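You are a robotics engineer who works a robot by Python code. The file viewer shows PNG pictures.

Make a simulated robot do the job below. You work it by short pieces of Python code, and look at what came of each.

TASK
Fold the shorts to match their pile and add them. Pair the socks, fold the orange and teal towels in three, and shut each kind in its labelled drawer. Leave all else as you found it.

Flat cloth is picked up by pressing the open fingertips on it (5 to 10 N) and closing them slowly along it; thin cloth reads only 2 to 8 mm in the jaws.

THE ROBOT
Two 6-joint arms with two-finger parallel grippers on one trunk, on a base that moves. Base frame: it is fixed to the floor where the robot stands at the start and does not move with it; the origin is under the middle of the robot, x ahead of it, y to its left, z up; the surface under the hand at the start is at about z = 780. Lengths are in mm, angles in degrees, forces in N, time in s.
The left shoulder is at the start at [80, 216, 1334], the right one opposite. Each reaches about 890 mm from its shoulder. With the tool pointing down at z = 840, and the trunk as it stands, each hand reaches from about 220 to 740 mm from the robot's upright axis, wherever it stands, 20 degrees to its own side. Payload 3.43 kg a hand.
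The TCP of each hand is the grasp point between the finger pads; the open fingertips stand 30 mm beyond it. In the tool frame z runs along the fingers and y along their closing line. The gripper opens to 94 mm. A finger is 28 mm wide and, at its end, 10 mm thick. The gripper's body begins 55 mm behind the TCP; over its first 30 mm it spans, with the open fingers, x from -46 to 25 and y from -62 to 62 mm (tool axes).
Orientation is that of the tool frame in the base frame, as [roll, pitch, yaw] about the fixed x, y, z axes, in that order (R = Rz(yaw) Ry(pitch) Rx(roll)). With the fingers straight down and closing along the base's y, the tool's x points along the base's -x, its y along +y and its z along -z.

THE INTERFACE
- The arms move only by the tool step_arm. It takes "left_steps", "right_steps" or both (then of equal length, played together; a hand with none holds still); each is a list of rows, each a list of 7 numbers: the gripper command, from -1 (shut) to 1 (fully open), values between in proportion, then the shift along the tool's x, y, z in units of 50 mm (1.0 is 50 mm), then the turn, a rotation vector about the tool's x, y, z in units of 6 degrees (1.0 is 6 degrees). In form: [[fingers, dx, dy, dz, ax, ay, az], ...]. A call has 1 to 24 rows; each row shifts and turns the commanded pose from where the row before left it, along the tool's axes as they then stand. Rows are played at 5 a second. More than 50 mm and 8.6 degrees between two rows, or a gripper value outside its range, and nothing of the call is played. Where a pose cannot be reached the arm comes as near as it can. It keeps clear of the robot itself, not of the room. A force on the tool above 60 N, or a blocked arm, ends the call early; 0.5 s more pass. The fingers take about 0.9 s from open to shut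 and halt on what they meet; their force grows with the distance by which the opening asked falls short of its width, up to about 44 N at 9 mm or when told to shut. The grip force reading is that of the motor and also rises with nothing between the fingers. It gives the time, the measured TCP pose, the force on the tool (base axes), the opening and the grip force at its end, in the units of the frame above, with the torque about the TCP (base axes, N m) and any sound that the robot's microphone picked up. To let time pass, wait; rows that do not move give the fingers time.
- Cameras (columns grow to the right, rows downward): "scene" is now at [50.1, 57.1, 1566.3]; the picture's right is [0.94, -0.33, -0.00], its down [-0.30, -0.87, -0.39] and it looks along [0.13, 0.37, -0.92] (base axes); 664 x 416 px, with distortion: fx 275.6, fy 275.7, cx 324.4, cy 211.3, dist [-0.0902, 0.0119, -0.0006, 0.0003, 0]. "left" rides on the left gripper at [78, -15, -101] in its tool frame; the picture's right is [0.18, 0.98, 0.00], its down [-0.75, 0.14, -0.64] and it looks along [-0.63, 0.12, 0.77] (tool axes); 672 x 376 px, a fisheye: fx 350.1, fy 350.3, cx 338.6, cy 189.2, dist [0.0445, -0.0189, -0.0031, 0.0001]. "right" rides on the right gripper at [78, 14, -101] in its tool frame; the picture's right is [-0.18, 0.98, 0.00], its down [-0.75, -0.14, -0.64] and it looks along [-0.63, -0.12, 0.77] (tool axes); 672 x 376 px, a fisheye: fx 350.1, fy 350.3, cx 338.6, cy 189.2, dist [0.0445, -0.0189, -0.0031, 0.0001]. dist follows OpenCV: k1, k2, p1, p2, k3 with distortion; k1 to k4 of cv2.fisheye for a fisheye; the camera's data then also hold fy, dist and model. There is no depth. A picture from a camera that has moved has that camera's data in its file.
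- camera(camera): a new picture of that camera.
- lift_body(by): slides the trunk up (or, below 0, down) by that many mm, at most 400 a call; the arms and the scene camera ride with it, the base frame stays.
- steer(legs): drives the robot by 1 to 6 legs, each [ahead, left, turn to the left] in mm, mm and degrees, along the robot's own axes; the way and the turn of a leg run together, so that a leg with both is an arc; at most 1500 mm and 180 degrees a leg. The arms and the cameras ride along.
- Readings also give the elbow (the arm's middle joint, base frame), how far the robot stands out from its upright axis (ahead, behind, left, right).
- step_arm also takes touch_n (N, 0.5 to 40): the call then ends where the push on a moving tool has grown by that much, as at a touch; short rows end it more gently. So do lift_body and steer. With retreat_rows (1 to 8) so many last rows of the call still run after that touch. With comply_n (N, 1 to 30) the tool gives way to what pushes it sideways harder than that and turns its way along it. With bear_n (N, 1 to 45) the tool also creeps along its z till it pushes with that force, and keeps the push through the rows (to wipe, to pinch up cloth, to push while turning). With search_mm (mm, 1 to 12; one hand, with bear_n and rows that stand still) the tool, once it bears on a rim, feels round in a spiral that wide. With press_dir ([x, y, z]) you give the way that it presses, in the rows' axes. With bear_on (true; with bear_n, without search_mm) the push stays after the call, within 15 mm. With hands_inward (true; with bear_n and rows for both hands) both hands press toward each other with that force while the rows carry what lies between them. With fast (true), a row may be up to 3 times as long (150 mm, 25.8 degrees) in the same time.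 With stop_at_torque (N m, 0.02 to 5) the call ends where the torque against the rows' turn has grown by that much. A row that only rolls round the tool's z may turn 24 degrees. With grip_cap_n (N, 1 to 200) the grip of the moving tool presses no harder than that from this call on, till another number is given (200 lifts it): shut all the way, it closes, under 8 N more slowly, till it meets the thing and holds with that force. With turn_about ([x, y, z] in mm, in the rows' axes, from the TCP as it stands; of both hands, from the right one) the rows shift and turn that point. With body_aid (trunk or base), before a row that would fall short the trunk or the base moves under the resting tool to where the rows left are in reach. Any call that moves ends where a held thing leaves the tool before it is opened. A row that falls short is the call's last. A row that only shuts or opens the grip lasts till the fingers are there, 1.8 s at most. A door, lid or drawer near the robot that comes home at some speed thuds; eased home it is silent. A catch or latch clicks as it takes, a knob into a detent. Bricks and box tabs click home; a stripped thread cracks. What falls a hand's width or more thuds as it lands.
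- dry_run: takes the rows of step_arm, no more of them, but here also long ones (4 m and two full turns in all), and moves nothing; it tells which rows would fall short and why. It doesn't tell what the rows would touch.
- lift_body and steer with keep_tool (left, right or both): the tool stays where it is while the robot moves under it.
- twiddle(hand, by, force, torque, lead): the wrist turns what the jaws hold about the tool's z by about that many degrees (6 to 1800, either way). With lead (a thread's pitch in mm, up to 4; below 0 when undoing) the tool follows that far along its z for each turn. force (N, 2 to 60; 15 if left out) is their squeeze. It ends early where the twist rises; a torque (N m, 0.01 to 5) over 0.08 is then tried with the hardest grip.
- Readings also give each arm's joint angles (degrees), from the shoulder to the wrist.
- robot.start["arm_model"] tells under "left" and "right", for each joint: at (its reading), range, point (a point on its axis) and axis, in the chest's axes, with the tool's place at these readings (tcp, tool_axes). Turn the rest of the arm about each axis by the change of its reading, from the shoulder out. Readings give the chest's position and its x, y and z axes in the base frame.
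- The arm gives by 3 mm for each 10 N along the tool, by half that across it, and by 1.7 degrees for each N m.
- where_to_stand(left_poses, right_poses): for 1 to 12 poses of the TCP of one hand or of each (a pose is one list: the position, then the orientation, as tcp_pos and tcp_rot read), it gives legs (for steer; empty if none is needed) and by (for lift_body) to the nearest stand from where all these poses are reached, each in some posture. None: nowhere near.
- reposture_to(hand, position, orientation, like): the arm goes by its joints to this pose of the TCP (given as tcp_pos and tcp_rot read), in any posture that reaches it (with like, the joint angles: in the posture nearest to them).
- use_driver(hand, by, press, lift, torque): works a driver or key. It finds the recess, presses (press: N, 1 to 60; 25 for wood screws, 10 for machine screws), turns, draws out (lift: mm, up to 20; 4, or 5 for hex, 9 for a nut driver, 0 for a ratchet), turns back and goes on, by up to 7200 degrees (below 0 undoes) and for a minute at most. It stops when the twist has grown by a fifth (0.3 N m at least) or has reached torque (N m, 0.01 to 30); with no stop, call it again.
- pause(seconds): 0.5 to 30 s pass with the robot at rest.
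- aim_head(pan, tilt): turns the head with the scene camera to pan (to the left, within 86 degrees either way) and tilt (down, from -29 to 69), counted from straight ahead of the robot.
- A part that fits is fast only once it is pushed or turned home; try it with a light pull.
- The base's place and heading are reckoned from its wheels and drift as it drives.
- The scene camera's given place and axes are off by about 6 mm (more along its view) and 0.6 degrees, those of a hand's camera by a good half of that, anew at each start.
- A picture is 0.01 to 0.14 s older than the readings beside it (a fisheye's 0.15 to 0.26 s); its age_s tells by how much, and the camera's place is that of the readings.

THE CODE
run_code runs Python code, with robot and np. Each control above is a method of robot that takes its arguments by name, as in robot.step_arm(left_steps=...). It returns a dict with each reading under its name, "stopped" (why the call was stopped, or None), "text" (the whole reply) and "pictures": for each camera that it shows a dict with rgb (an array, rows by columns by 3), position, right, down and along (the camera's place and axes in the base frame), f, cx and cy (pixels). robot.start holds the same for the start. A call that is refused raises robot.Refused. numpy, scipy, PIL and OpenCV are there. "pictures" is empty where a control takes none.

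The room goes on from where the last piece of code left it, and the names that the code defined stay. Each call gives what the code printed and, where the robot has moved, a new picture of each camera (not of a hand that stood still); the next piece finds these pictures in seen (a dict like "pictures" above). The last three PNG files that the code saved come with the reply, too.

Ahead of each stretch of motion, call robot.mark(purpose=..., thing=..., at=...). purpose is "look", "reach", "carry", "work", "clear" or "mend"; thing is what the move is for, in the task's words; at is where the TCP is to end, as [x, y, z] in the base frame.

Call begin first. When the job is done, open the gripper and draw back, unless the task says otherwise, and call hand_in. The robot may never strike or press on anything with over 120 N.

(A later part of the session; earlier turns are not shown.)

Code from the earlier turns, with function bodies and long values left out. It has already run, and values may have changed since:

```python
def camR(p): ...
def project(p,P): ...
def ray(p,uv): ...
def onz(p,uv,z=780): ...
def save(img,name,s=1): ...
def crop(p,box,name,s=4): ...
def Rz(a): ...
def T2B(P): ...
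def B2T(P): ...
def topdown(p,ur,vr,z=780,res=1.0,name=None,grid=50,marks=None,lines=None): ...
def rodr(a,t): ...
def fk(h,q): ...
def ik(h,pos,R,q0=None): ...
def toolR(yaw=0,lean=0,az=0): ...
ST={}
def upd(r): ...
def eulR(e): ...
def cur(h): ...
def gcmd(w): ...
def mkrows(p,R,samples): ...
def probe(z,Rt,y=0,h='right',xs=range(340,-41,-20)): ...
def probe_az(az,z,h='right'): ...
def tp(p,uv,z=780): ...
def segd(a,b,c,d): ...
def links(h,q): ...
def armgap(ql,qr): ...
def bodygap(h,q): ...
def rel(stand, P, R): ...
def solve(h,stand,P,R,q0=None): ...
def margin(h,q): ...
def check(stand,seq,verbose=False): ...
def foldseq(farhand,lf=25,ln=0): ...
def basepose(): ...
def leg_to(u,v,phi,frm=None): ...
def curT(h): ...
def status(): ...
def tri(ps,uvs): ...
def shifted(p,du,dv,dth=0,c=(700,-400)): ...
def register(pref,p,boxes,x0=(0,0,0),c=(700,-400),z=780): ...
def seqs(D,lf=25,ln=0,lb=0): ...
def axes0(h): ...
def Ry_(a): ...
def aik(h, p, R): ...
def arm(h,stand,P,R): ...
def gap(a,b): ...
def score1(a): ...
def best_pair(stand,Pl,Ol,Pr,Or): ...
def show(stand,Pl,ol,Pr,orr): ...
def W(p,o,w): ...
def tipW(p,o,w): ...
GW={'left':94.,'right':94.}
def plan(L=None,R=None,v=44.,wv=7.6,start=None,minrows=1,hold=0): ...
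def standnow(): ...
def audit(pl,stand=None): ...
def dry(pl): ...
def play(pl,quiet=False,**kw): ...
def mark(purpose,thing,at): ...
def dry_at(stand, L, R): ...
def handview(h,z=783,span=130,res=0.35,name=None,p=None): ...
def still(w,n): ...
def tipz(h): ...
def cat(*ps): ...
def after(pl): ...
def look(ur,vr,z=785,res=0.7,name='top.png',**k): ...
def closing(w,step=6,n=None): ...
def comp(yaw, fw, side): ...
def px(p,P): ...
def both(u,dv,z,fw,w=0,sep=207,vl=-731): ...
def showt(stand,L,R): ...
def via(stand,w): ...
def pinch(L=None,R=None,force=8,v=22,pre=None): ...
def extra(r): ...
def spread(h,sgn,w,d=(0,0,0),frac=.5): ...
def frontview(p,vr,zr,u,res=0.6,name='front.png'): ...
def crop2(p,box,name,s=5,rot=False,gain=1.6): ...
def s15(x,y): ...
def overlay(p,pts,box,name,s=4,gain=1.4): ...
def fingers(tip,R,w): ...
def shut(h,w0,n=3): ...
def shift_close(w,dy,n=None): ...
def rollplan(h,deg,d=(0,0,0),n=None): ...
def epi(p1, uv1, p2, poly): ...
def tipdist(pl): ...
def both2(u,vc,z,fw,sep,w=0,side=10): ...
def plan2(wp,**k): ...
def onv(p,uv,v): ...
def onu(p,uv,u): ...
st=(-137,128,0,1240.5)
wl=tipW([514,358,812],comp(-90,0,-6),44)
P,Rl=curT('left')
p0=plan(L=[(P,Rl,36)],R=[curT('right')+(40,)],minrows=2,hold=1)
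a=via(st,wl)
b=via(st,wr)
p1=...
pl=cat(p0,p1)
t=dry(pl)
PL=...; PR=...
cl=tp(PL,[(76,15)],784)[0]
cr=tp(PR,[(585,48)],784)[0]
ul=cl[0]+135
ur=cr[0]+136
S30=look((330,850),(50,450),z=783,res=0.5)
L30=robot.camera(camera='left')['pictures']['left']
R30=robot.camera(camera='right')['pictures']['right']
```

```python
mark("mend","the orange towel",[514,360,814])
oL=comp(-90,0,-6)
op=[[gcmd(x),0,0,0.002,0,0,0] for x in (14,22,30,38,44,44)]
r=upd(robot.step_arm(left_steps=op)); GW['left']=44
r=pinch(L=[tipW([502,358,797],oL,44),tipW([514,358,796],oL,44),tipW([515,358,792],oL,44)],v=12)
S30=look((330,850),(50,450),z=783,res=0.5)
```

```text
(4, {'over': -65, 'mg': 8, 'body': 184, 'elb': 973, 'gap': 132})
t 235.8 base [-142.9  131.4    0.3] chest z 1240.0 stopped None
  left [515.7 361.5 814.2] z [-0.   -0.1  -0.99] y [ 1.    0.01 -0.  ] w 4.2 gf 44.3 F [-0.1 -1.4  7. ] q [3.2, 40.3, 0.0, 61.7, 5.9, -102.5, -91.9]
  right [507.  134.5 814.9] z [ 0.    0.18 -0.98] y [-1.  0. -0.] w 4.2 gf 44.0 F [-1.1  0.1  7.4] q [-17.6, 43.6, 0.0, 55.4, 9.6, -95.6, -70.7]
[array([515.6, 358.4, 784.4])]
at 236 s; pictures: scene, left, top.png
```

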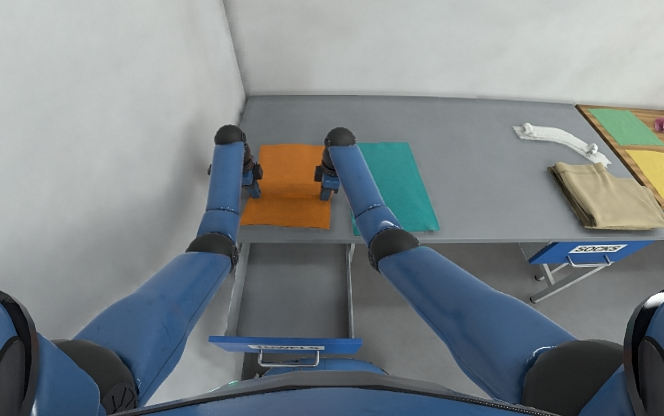

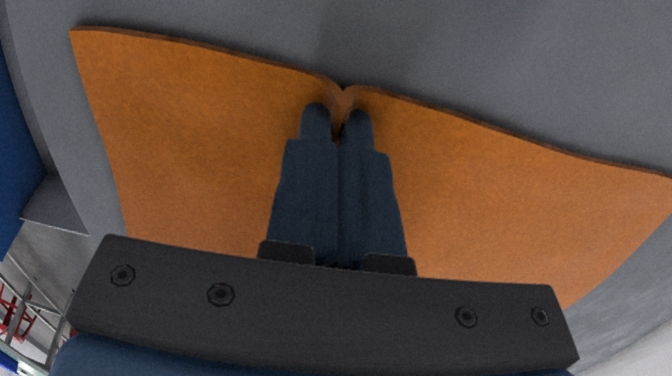

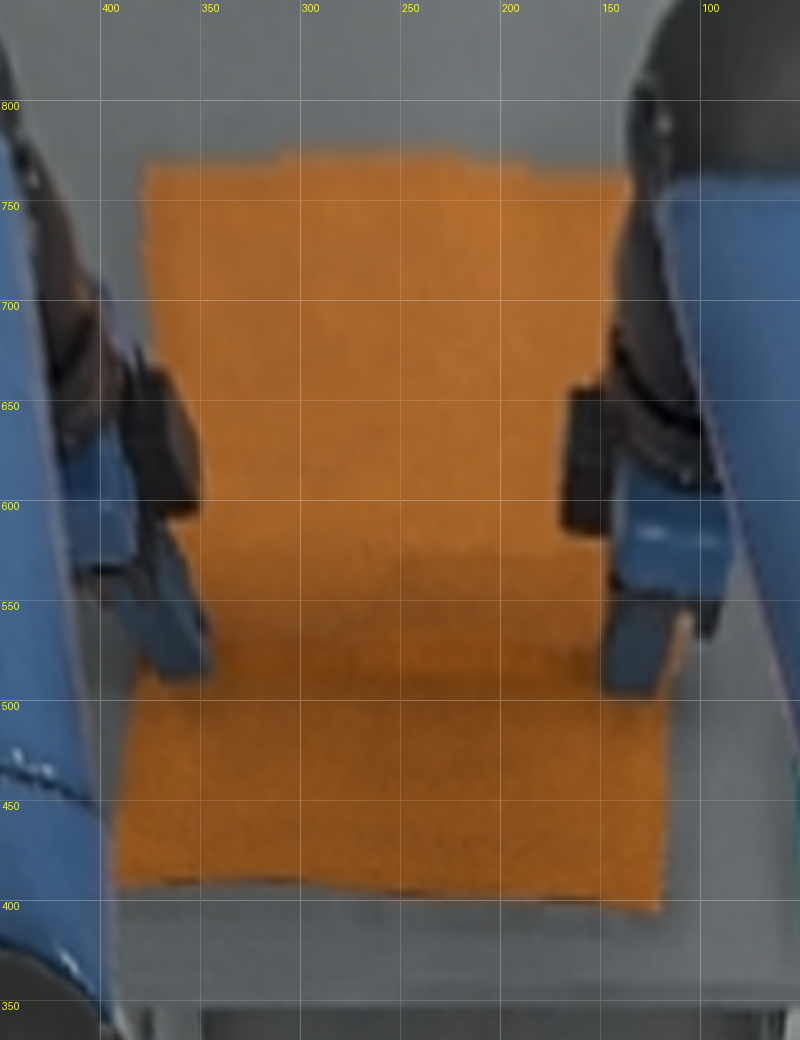

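```python
cz=1298
def three(u,z,fw,w=0,vc=233,sep=221,side=5): return both2(u,vc,z,fw,sep,w,side)
st=standnow()[:3]+(cz,)
for x in [(500,930,17),(430,1010,32),(345,1005,32),(303,975,28),(300,862,16),(165,705,3),(275,603,0)]: showt(st,*three(*x))
showt(st,tipW([508,38,785],comp(-90,0,-20),44),tipW([524,-182,785],comp(90,0,0),44))
mark("work","the orange towel",[290,343,890])
r=upd(robot.lift_body(by=cz-ST['chest position'][2])); extra(r)
pl=plan2([three(502,930,17,vc=246,side=7),three(430,1015,32,vc=238),three(345,1010,32),three(303,975,28),three(297,865,16)],v=30)
print(audit(pl)); t=dry(pl); print(t)
if 'every row' in t:
    r=play(pl); upd(robot.pause(seconds=0.5)); print(tipz('left'),tipz('right'))
    S31=robot.camera(camera='scene')['pictures']['scene']; crop2(S31,(190,170,400,370),'c.png',5,False,1.4)
```

```text
L q[2, 30, 0, 95, 6, -108, -90] over -167 mg 7 body 156 elb 1003 | R q[-20, 35, 0, 87, -1, -104, -71] over -137 mg 11 body 119 elb 1020 | gap 126
L q[2, 20, 0, 125, 7, -113, -89] over -302 mg 1 body 120 elb 969 | R q[-26, 25, 0, 117, -10, -110, -71] over -262 mg 5 body 76 elb 983 | gap 126
L q[3, 9, 0, 141, 8, -118, -89] over -383 mg -3 body 83 elb 946 | R q[-33, 16, 0, 131, -14, -116, -68] over -332 mg 0 body 43 elb 958 | gap 126
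L q[3, 2, 0, 144, 8, -119, -90] over -401 mg -3 body 61 elb 937 | R q[-36, 10, 0, 134, -13, -117, -64] over -347 mg -2 body 32 elb 947 | gap 126
L q[3, -3, 0, 128, 6, -109, -91] over -317 mg 5 body 46 elb 934 | R q[-32, 5, 0, 119, -4, -108, -61] over -274 mg 7 body 35 elb 939 | gap 126
L q[4, -22, 0, 117, 5, -92, -94] over -264 mg 22 body 19 elb 948 | R q[-41, -11, 0, 109, 2, -92, -49] over -226 mg 23 body 35 elb 935 | gap 126
L q[2, 0, 0, 79, 5, -79, -94] over -111 mg 35 body 53 elb 935 | R q[-29, 7, 0, 70, 5, -75, -62] over -83 mg 40 body 40 elb 943 | gap 126
L q[-22, 55, 0, 21, 20, -69, -74] over -1 mg 19 body 164 elb 1119 | R q[10, 44, 0, 45, 0, -89, -100] over -28 mg 25 body 219 elb 1061 | gap 140
(17, {'over': -58, 'mg': -5, 'body': 33, 'elb': 934, 'gap': 125})
left hand would fall short: row 9, 10, 11 (row 9: joint 5 at its end (1 is at the shoulder); short by 10.0 mm and 0.0 degrees; another posture of the arm reaches the last pose; with body_aid the robot looks for a place from which the rows are in reach)
right hand would fall short: row 11 (row 11: joint 5 at its end (1 is at the shoulder); short by 28.0 mm and 1.0 degrees; another posture of the arm reaches the last pose; with body_aid the robot looks for a place from which the rows are in reach)
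at 237 s; pictures: scene, right, left
```

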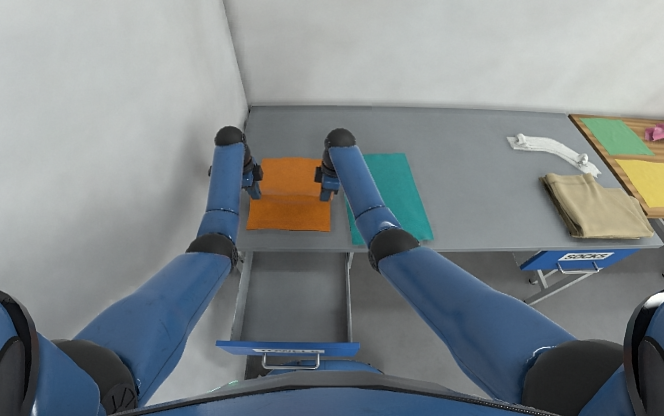

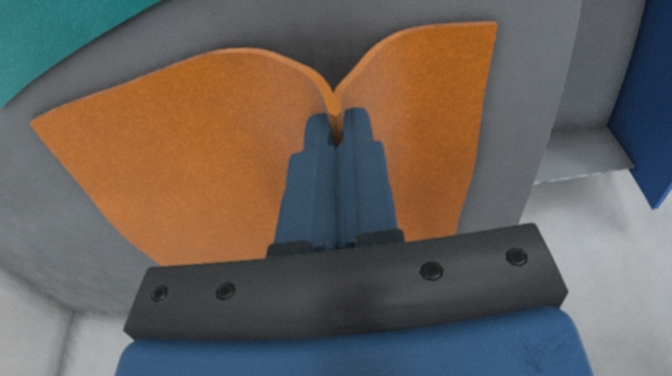

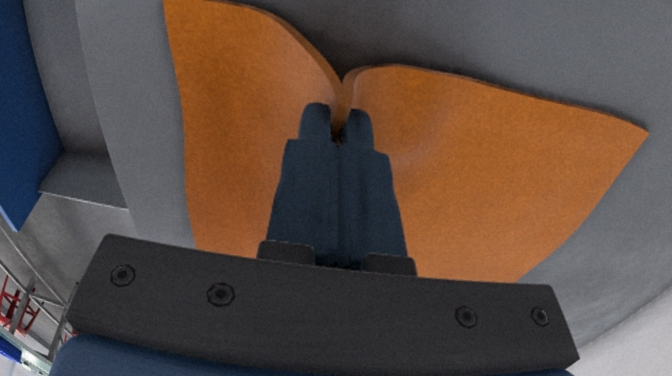

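```python
pl=plan2([three(502,930,19,vc=246,side=7),three(435,1008,35,vc=238),three(352,995,36),three(310,955,30),three(297,865,17)],v=30)
print(audit(pl)); t=dry(pl); print(t)
if 'every row' in t:
    r=play(pl); upd(robot.pause(seconds=0.5)); print(tipz('left'),tipz('right'))
    S31=robot.camera(camera='scene')['pictures']['scene']; crop2(S31,(190,170,400,370),'c.png',5,False,1.4)
```

```text
(16, {'over': -59, 'mg': 3, 'body': 31, 'elb': 933, 'gap': 125})
every row is in reach
t 240.8 base [-142.9  131.4    0.3] chest z 1297.8 stopped None
  left [287.8 346.7 893.4] z [ 0.3  -0.09 -0.95] y [ 0.95 -0.01  0.3 ] w 3.9 gf 43.6 F [-1.1 -4.3 -0.7] q [3.3, -4.3, 0.0, 129.9, 6.7, -108.5, -91.7]
  right [288.2 119.1 893.9] z [ 0.3   0.09 -0.95] y [-0.95 -0.01 -0.3 ] w 4.2 gf 43.7 F [-0.6  1.9 -0.6] q [-32.4, 3.5, 0.0, 121.3, -5.1, -107.2, -60.7]
[296.6 343.4 865.2] [296.8 121.6 865.9]
at 242 s; pictures: scene, right, left, c.png
```

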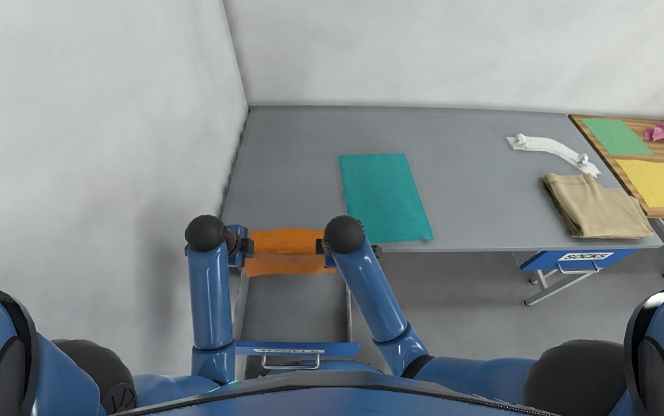

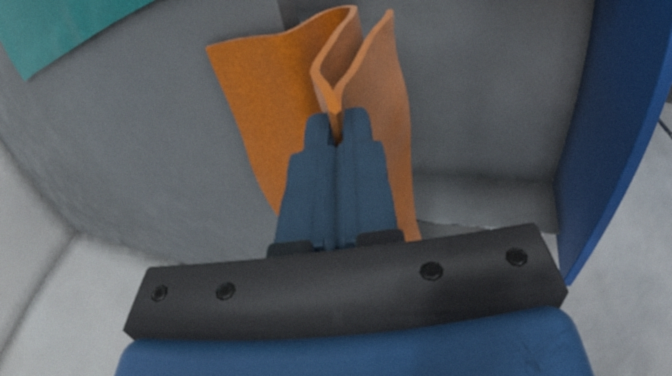

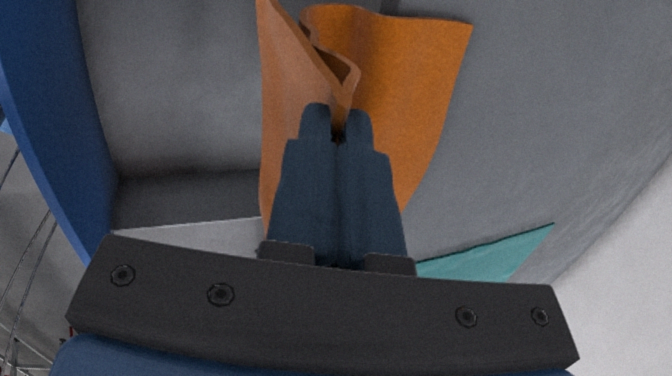

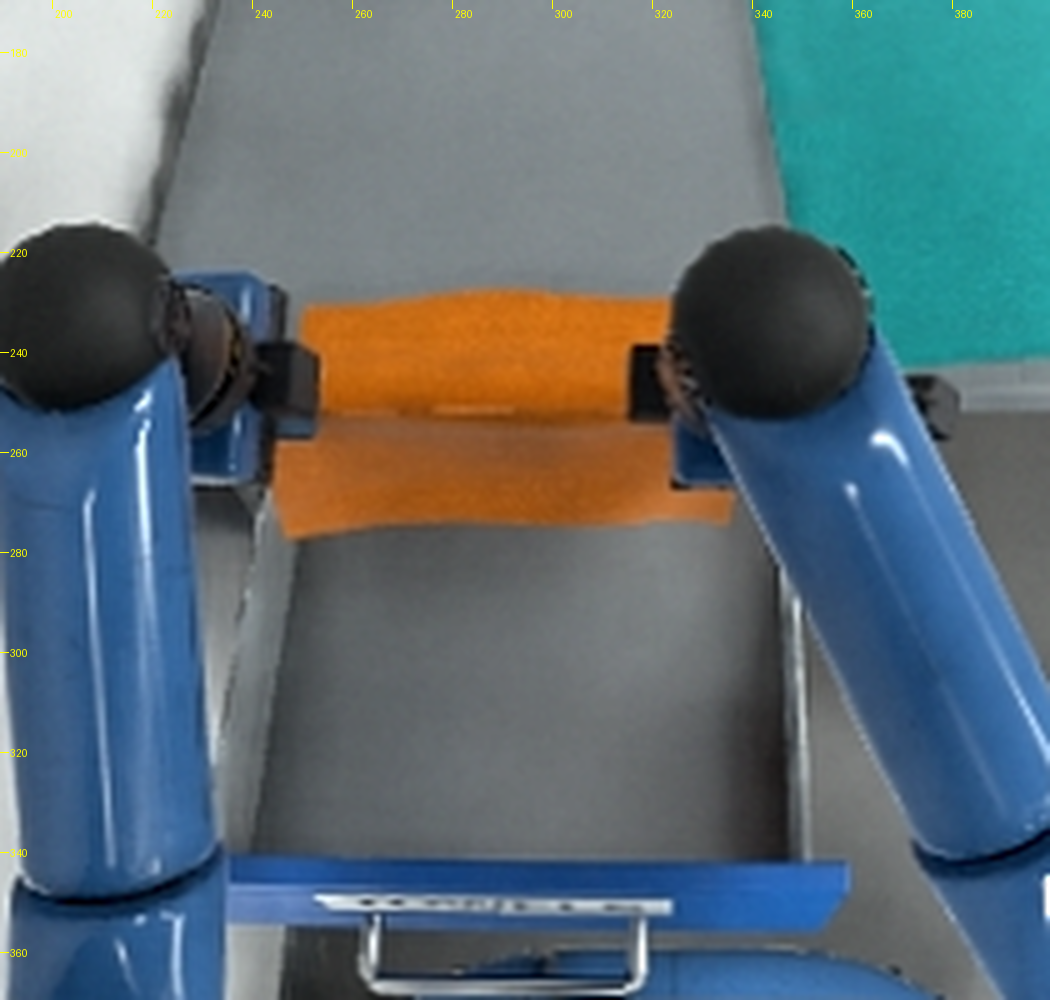

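```python
mark("work","the orange towel",[175,343,880])
pl=plan2([three(230,862,17),three(170,850,14)],v=20,hold=3)
print(audit(pl)); t=dry(pl); print(t)
if 'every row' in t:
    r=play(pl); print(tipz('left'),tipz('right'))
```

```text
(11, {'over': -289, 'mg': 3, 'body': 17, 'elb': 933, 'gap': 125})
every row is in reach
t 244.9 base [-142.9  131.4    0.3] chest z 1297.8 stopped None
  left [162.3 346.1 880.5] z [ 0.24 -0.08 -0.97] y [0.97 0.   0.24] w 3.9 gf 44.0 F [ 1.1 -0.7 -0.7] q [5.1, -24.7, 0.0, 144.5, 6.4, -106.3, -93.4]
  right [163.2 121.1 879.1] z [ 0.24  0.08 -0.97] y [-0.97  0.   -0.24] w 4.2 gf 43.2 F [ 0.1 -0.1  1.8] q [-46.9, -10.5, 0.0, 133.7, -7.2, -110.1, -46.5]
[169.5 343.6 851.5] [170.3 123.6 850.1]
at 245 s; pictures: scene, right, left
```

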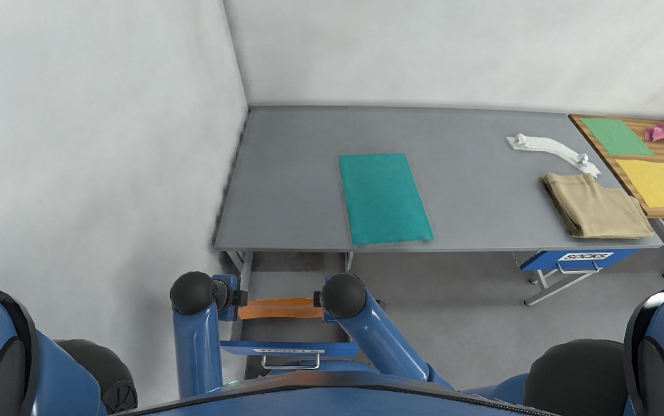

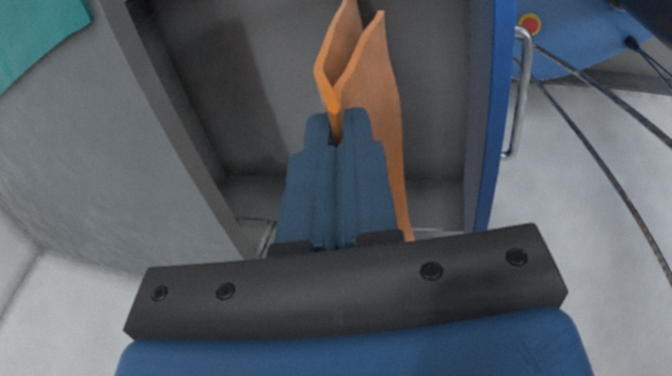

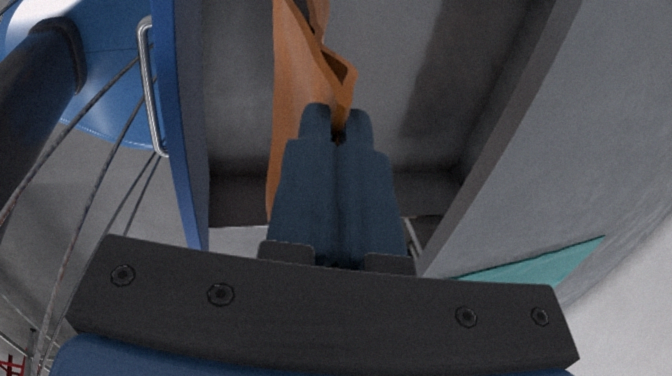

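```python
mark("work","the orange towel",[165,346,742])
p1=plan2([three(250,864,17),three(318,856,17)],v=28,hold=2)
p2=plan2([three(284,828,15),three(168,712,4)],v=20,start=after(p1))
pl=cat(p1,p2); print(audit(pl)); t=dry(pl); print(t)
if 'every row' in t:
    r=play(pl); print(tipz('left'),tipz('right'))
    S32=look((60,420),(0,460),z=588,res=0.5)
    L32=robot.camera(camera='left')['pictures']['left'];R32=robot.camera(camera='right')['pictures']['right']
```

```text
(21, {'over': -232, 'mg': 3, 'body': 18, 'elb': 933, 'gap': 124})
every row is in reach
t 250.9 base [-142.9  131.4    0.3] chest z 1297.8 stopped None
  left [165.5 346.4 741.3] z [ 0.07 -0.09 -0.99] y [ 1.   -0.    0.07] w 3.9 gf 44.0 F [ 0.2 -2.6 -0.9] q [4.6, -22.6, 0.0, 118.5, 5.6, -92.5, -94.8]
  right [165.2 119.6 740.9] z [ 0.06  0.09 -0.99] y [-1.    0.   -0.06] w 4.2 gf 44.2 F [0.1 1.4 0.1] q [-41.0, -11.8, 0.0, 110.1, 1.3, -92.2, -48.7]
[167.5 343.7 711.5] [167.2 122.2 711.1]
at 252 s; pictures: scene, right, left, top.png
```

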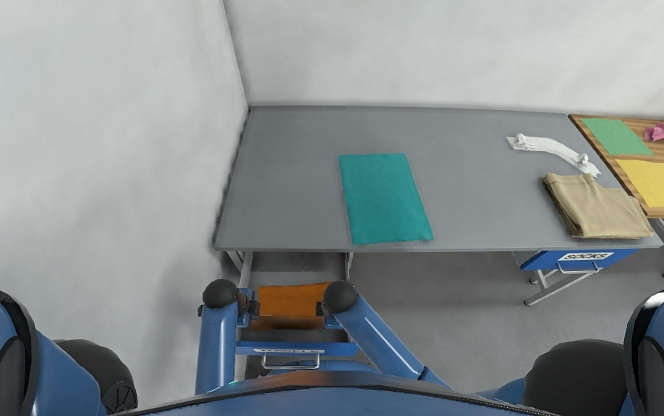

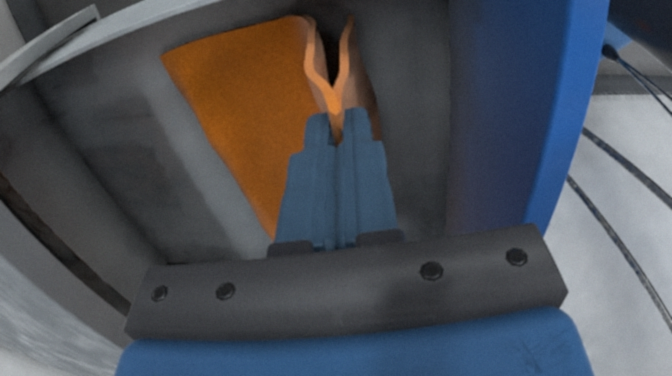

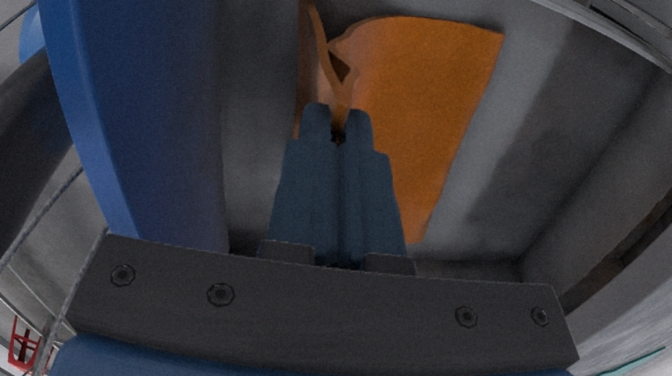

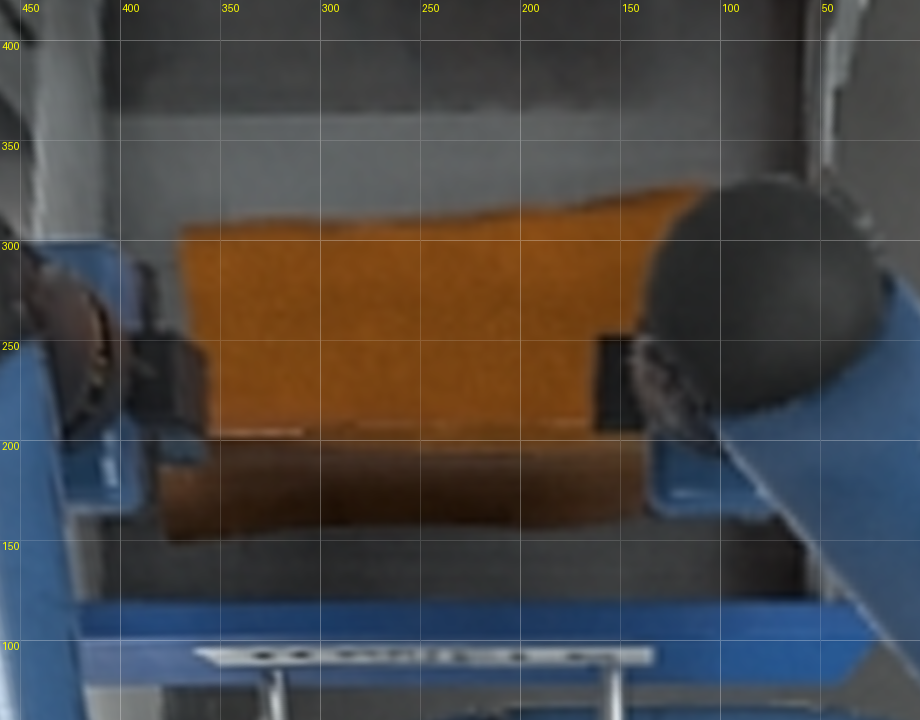

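```python
print('far L',tri([S32,L32],[px(S32,[306,370,588]),np.array((504,35))]))
print('far R',tri([R32,L32],[np.array((162,55)),np.array((421,243))]),tri([S32,R32],[px(S32,[328,103,588]),np.array((162,55))]))
print('S end R',tri([S32,R32],[px(S32,[162,112,588]),np.array((352,16))]))
topdown(L32,(60,420),(0,460),z=588,res=0.5,name='a.png');topdown(R32,(60,420),(0,460),z=588,res=0.5,name='b.png')
```

```text
far L (array([307.70634733, 371.43077412, 578.46780273]), [array([0.2, 0.5]), array([ 2.1, -0. ])])
far R (array([320.05935459, 106.14231397, 587.80854451]), [array([-3. ,  1.6]), array([-1.9, -1.1])]) (array([328.40027152, 105.94888247, 576.98478711]), [array([-0.9,  1. ]), array([-5.1, -1.6])])
S end R (array([162.60425461, 111.61046654, 581.86431639]), [array([0.1, 0.2]), array([-0.7,  0.5])])
at 252 s; pictures: a.png, b.png
```

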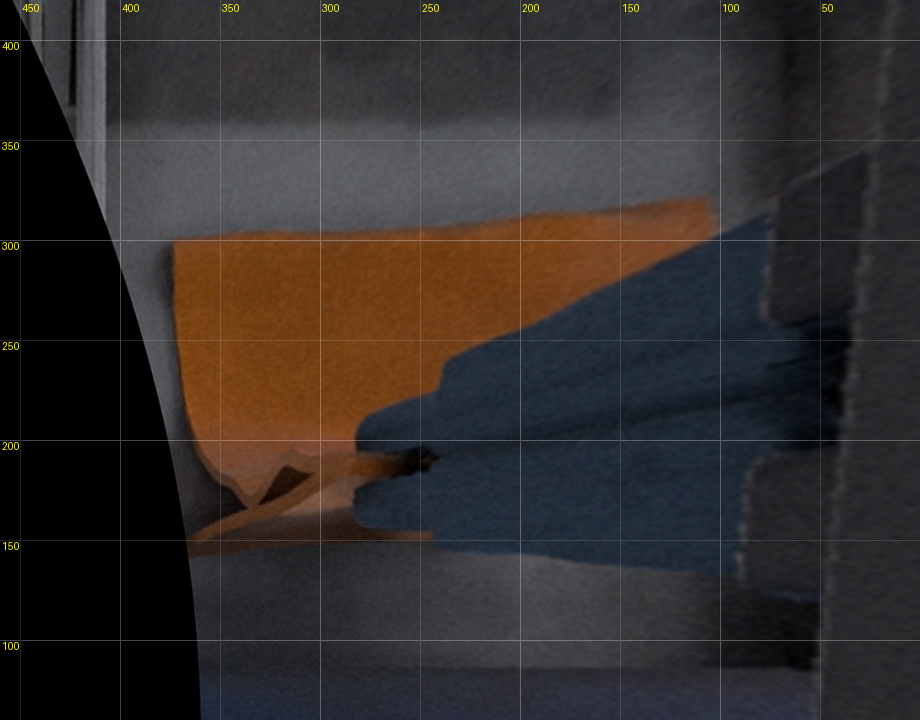

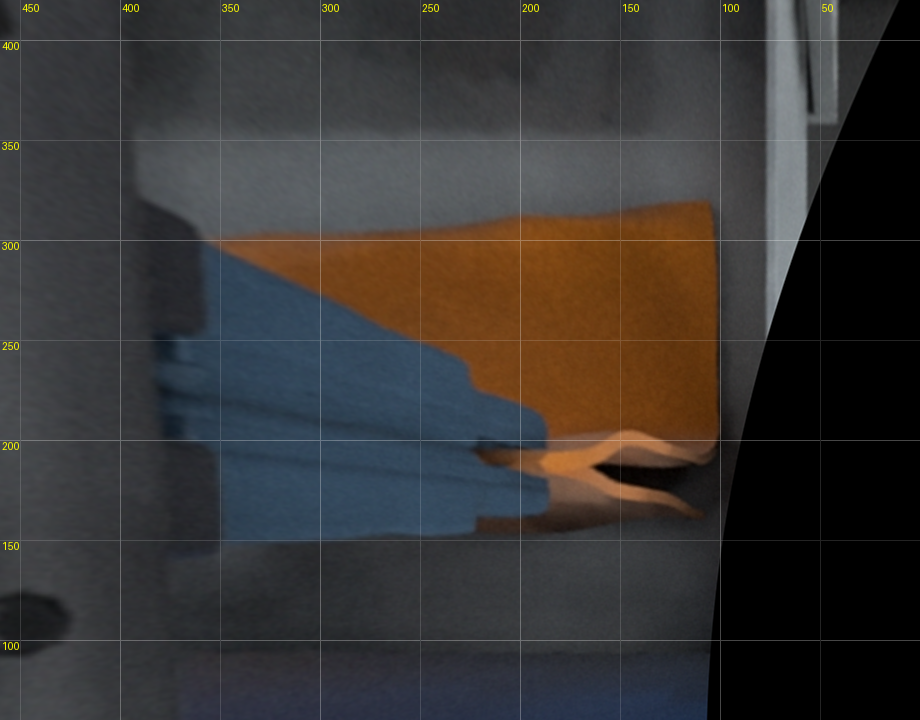

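```python
def two(ul,ur,z,fw,w=0,vc=233,sep=221,side=4): return tipW([ul,vc+sep/2,z],comp(-90,fw,-side),w),tipW([ur,vc-sep/2,z],comp(90,fw,side),w)
mark("work","the orange towel",[279,346,633])
pl=plan2([two(197,199,700,4),two(246,254,650,6,vc=235),two(284,296,604,8,vc=236)],v=16)
print(audit(pl)); t=dry(pl); print(t)
if 'every row' in t:
    r=play(pl); print(tipz('left'),tipz('right'))
    S33=look((60,420),(0,460),z=594,res=0.5)
```

```text
(12, {'over': -87, 'mg': 22, 'body': 19, 'elb': 933, 'gap': 122})
every row is in reach
t 254.4 base [-142.9  131.4    0.3] chest z 1297.8 stopped None
  left [279.6 348.6 633.8] z [ 0.13 -0.07 -0.99] y [0.99 0.   0.13] w 3.9 gf 44.1 F [-0.8 -3.6  0.6] q [2.6, -4.1, 0.0, 83.0, 4.6, -71.8, -94.3]
  right [292.  122.9 634.5] z [ 0.14  0.07 -0.99] y [-0.99  0.   -0.14] w 4.2 gf 44.2 F [-0.1  2.2 -0.3] q [-30.5, 6.0, 0.0, 71.6, -0.6, -68.8, -59.2]
[283.5 346.6 604.1] [296.1 125.  604.9]
at 254 s; pictures: scene, right, left, top.png
```

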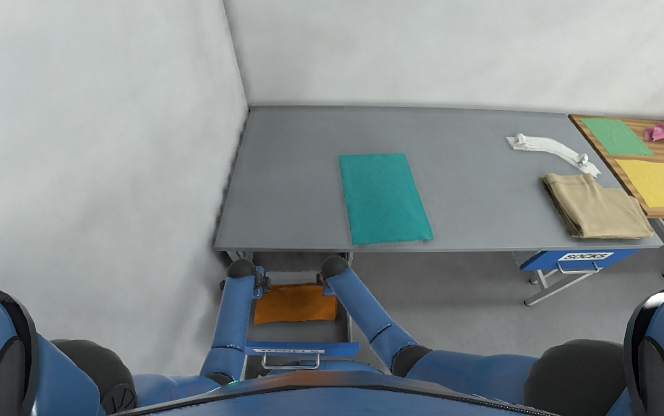

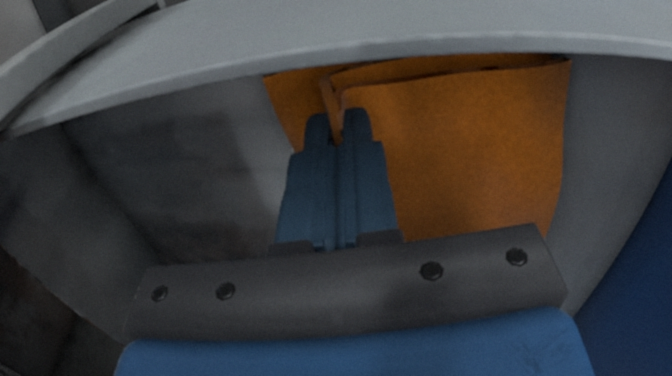

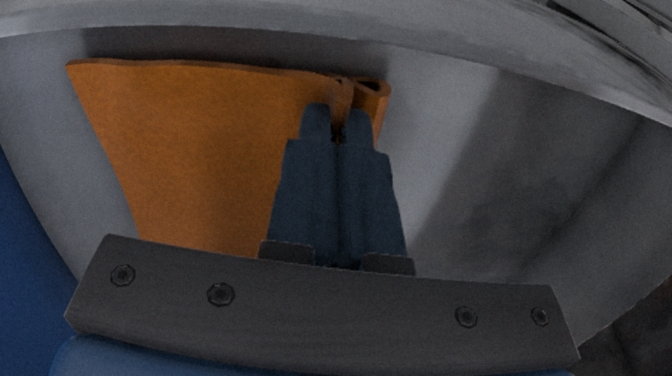

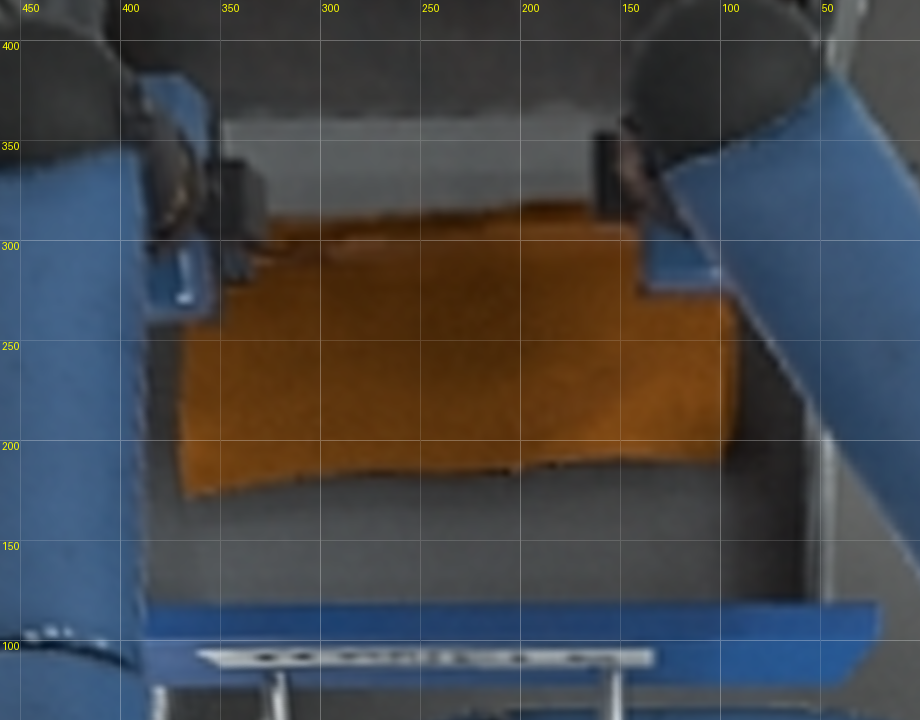

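```python
mark("clear","the orange towel",[250,346,850])
p0=plan2([two(286,298,604,8,w=22,vc=236)],minrows=2,hold=2)
p1=plan2([two(308,319,608,14,w=24,vc=236),two(304,312,645,13,w=30,vc=236)],v=12,start=after(p0))
pl=cat(p0,p1); print(audit(pl)); t=dry(pl); print(t)
if 'every row' in t:
    r=play(pl); print(tipz('left'),tipz('right'))
    S34=look((60,420),(0,460),z=594,res=0.5)
```

```text
(10, {'over': -84, 'mg': 41, 'body': 36, 'elb': 933, 'gap': 122})
every row is in reach
t 256.8 base [-142.9  131.4    0.3] chest z 1297.8 stopped None
  left [296.9 349.7 674.1] z [ 0.24 -0.07 -0.97] y [0.97 0.   0.24] w 29.9 gf 0.0 F [ 0.7 -2.2 -1.6] q [2.8, -6.3, 0.0, 92.0, 4.9, -72.3, -94.5]
  right [305.1 123.8 673.8] z [ 0.23  0.07 -0.97] y [-0.97 -0.   -0.23] w 29.1 gf 0.1 F [-0.6 -0.2  0.5] q [-31.1, 3.5, 0.0, 81.4, -3.6, -71.3, -58.3]
[304.  347.6 645. ] [312.  125.9 644.7]
at 257 s; pictures: scene, right, left, top.png
```

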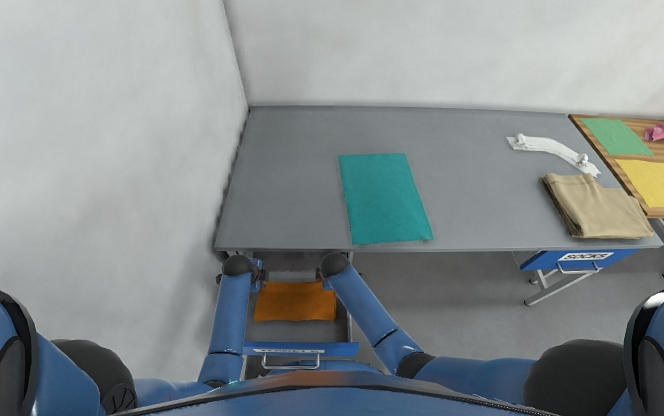

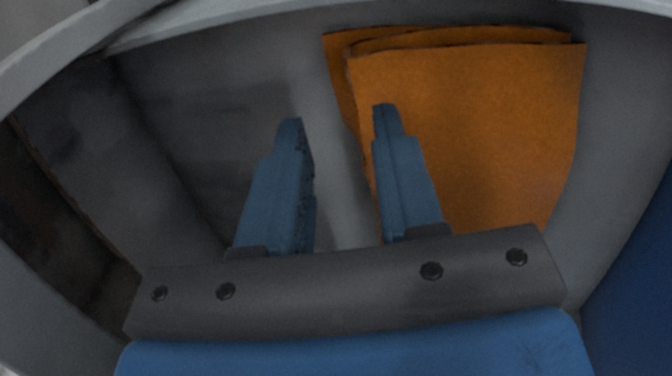

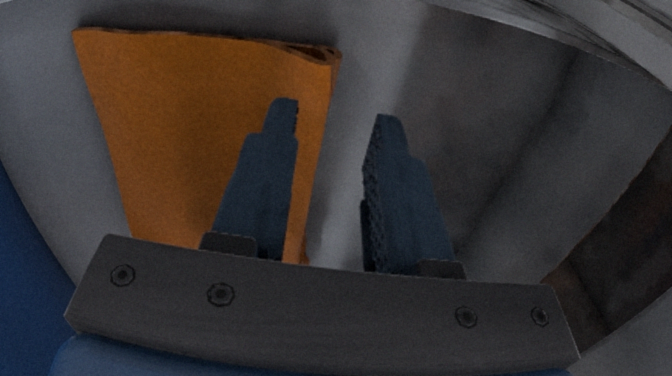

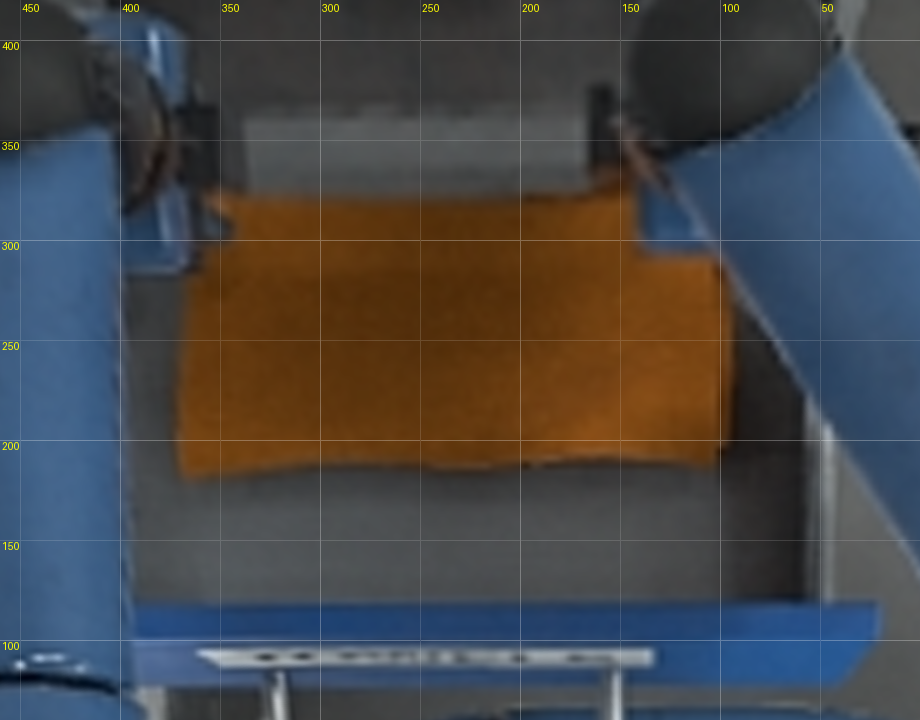

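```python
def tealR(h,fw=0,side=0): return Rz(np.radians(4.3))@comp(-90 if h=='left' else 90,fw,side)
st=standnow()[:3]+(1380,)
for x in [(480,1040,28),(345,1045,34),(320,1020,31),(330,870,12),(175,720,3),(300,616,8)]: showt(st,*three(*x))
wl=tipW([502,35,812],tealR('left',0,-24),44); wr=tipW([518,-181,812],tealR('right',0,3),44)
showt(standnow(),tipW([502,35,788],tealR('left',0,-24),44),wr)
a,b=two(290,292,790,13,w=40,vc=233); c,d=two(340,345,838,13,w=44,vc=150,side=8)
pl=plan(L=[a,c,wl],R=[b,d,wr]); print(audit(pl)); t=dry(pl); print(t)
print([(x[0]+x[1][:,2]*30).round().tolist() for x in pl['right'][1]])
```

```text
L q[2, 23, 0, 109, 6, -104, -90] over -229 mg 10 body 130 elb 1060 | R q[-23, 27, 0, 101, -6, -101, -71] over -195 mg 13 body 92 elb 1075 | gap 126
L q[3, 2, 0, 139, 7, -106, -91] over -371 mg 8 body 59 elb 1018 | R q[-34, 9, 0, 129, -14, -106, -66] over -322 mg 9 body 35 elb 1027 | gap 126
L q[3, -3, 0, 139, 7, -106, -91] over -375 mg 7 body 46 elb 1016 | R q[-35, 5, 0, 130, -14, -106, -63] over -325 mg 9 body 32 elb 1022 | gap 126
L q[2, 0, 0, 111, 6, -100, -92] over -238 mg 15 body 54 elb 1017 | R q[-28, 7, 0, 103, -1, -97, -62] over -203 mg 17 body 40 elb 1024 | gap 126
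L q[4, -19, 0, 103, 5, -81, -95] over -200 mg 33 body 19 elb 1025 | R q[-39, -9, 0, 95, 2, -80, -51] over -167 mg 35 body 38 elb 1016 | gap 126
L q[3, 4, 0, 60, 6, -56, -96] over -56 mg 57 body 66 elb 1021 | R q[-29, 13, 0, 47, 1, -51, -61] over -31 mg 45 body 47 elb 1035 | gap 126
L q[-22, 46, 0, 37, 22, -74, -69] over -15 mg 35 body 147 elb 1075 | R q[11, 42, 0, 53, 3, -96, -105] over -41 mg 19 body 217 elb 1054 | gap 148
(15, {'over': -25, 'mg': 6, 'body': 33, 'elb': 933, 'gap': 122})
every row is in reach
[[305.0, 126.0, 672.0], [296.0, 125.0, 717.0], [293.0, 124.0, 754.0], [292.0, 123.0, 784.0], [298.0, 112.0, 808.0], [319.0, 79.0, 828.0], [343.0, 43.0, 838.0], [363.0, 13.0, 838.0], [384.0, -17.0, 837.0], [406.0, -47.0, 836.0], [429.0, -77.0, 834.0], [453.0, -107.0, 830.0], [479.0, -137.0, 824.0], [506.0, -167.0, 816.0], [518.0, -181.0, 812.0]]
at 257 s; pictures: scene
```

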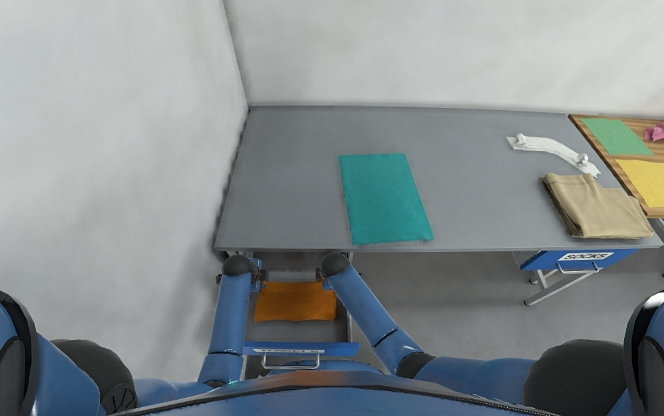

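```python
status()
```

```text
t 256.8 base [-142.9  131.4    0.3] chest z 1297.8 stopped None
  left [296.9 349.7 674.1] z [ 0.24 -0.07 -0.97] y [0.97 0.   0.24] w 29.9 gf 0.0 F [ 0.7 -2.2 -1.6] q [2.8, -6.3, 0.0, 92.0, 4.9, -72.3, -94.5]
  right [305.1 123.8 673.8] z [ 0.23  0.07 -0.97] y [-0.97 -0.   -0.23] w 29.1 gf 0.1 F [-0.6 -0.2  0.5] q [-31.1, 3.5, 0.0, 81.4, -3.6, -71.3, -58.3]
at 257 s; pictures: none, as the robot has not moved
```

```python
S=look((0,900),(-350,550),z=785,res=1.0)
from PIL import Image
Image.fromarray(S['rgb']).resize((1328,832),Image.LANCZOS).save('scene.png')
print(audit(pl), dry(pl))
for h in pl:
    print(h,[ (s[0]+s[1][:,2]*30).round().tolist() for s in pl[h][1]])
```

```text
(15, {'over': -25, 'mg': 6, 'body': 33, 'elb': 933, 'gap': 122}) every row is in reach
left [[299.0, 348.0, 672.0], [293.0, 347.0, 717.0], [291.0, 346.0, 755.0], [290.0, 344.0, 784.0], [296.0, 332.0, 808.0], [315.0, 300.0, 828.0], [338.0, 264.0, 838.0], [357.0, 234.0, 838.0], [377.0, 204.0, 838.0], [397.0, 173.0, 837.0], [419.0, 143.0, 834.0], [442.0, 112.0, 831.0], [465.0, 81.0, 825.0], [490.0, 49.0, 817.0], [502.0, 35.0, 812.0]]
right [[305.0, 126.0, 672.0], [296.0, 125.0, 717.0], [293.0, 124.0, 754.0], [292.0, 123.0, 784.0], [298.0, 112.0, 808.0], [319.0, 79.0, 828.0], [343.0, 43.0, 838.0], [363.0, 13.0, 838.0], [384.0, -17.0, 837.0], [406.0, -47.0, 836.0], [429.0, -77.0, 834.0], [453.0, -107.0, 830.0], [479.0, -137.0, 824.0], [506.0, -167.0, 816.0], [518.0, -181.0, 812.0]]
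at 257 s; pictures: scene, top.png, scene.png
```

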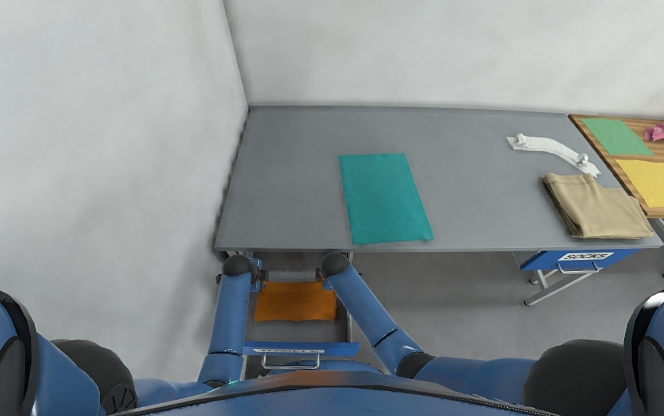

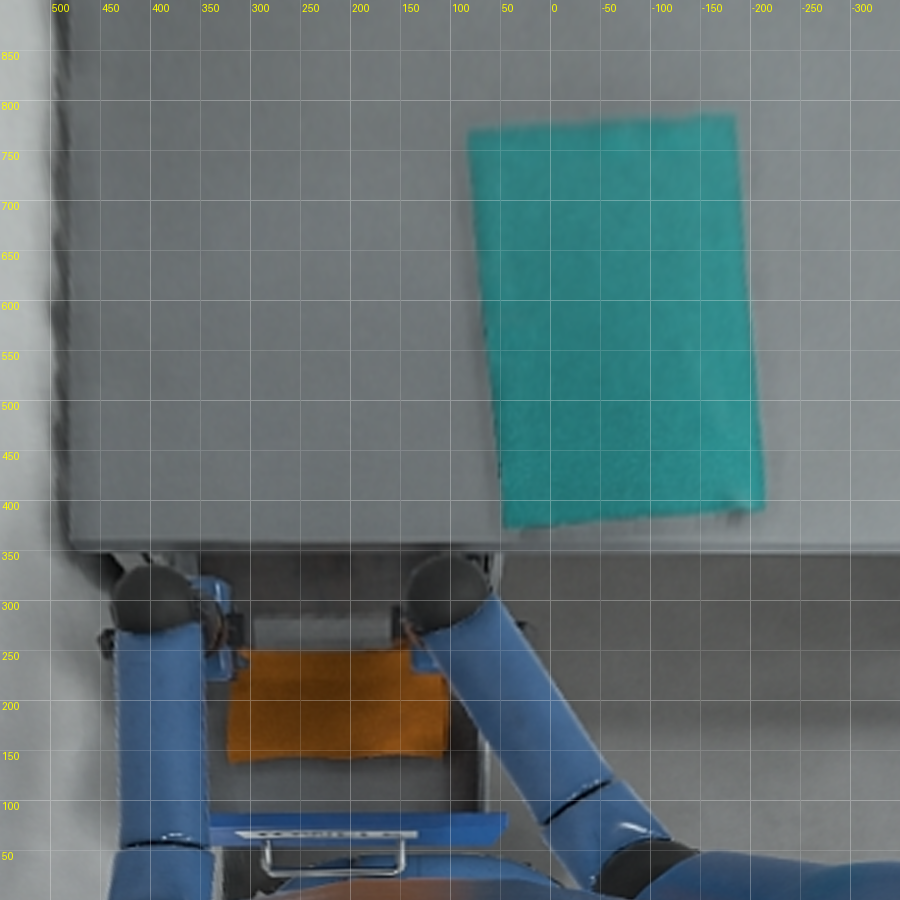

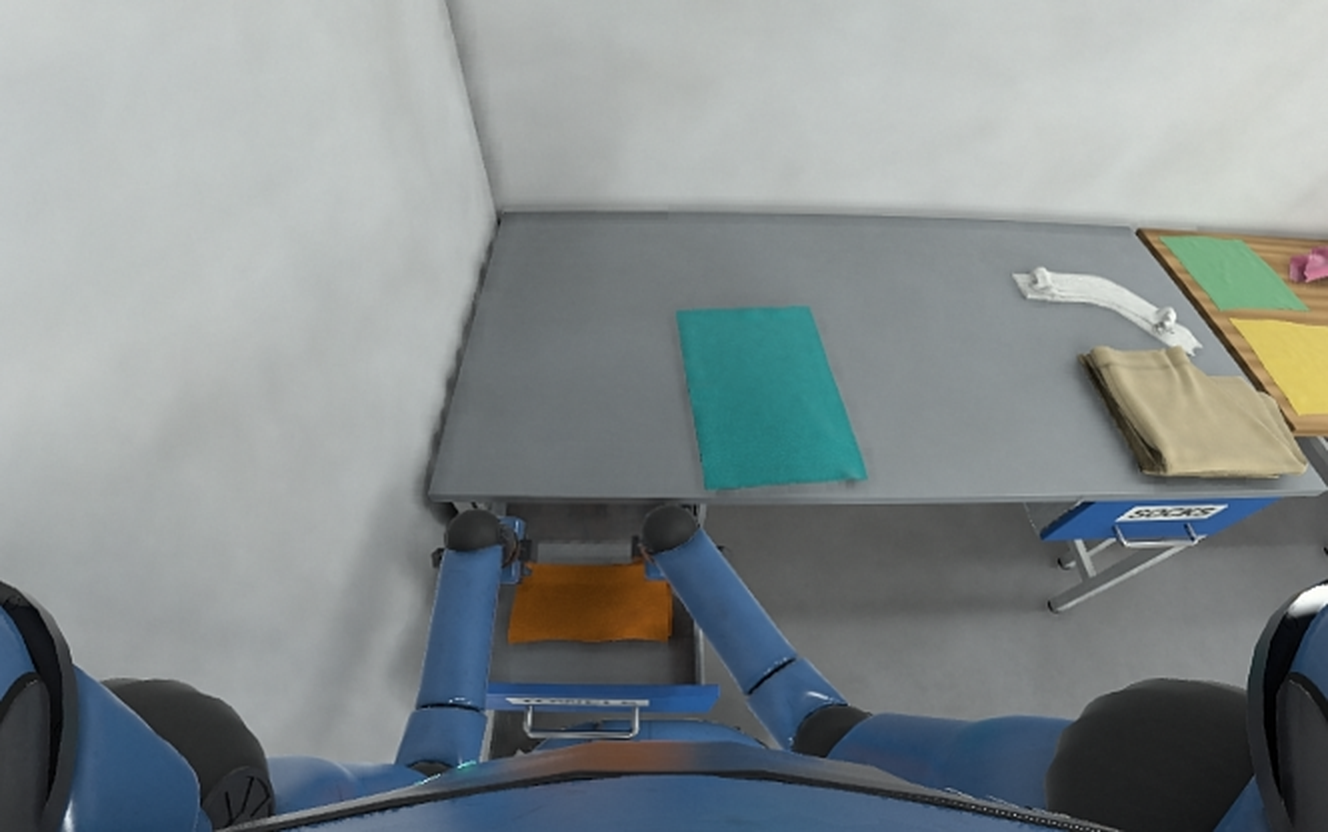

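```python
mark("reach","the teal towel",wl[0])
r=play(pl)
print(tipz('left'),tipz('right'))
S=robot.camera(camera='scene')['pictures']['scene']
topdown(S,(330,830),(-300,200),res=0.55,z=785,name='top.png')
handview('left');handview('right')
```

```text
t 260.3 base [-142.9  131.4    0.3] chest z 1297.8 stopped None
  left [502.4  46.4 838.4] z [ 0.02 -0.4  -0.91] y [ 1.    0.08 -0.01] w 43.9 gf 0.0 F [-1.9 -0.7 -0.6] q [-21.6, 45.3, 0.0, 43.6, 21.9, -79.2, -66.6]
  right [ 517.9 -182.7  842.4] z [-0.01  0.05 -1.  ] y [-1.   -0.07  0.01] w 44.1 gf 0.0 F [-0.5 -1.1  0.1] q [11.0, 42.0, 0.0, 53.6, 2.8, -96.6, -104.5]
[503.1  34.3 811. ] [ 517.6 -181.2  812.4]
at 260 s; pictures: scene, right, left, top.png, left_top.png, right_top.png
```

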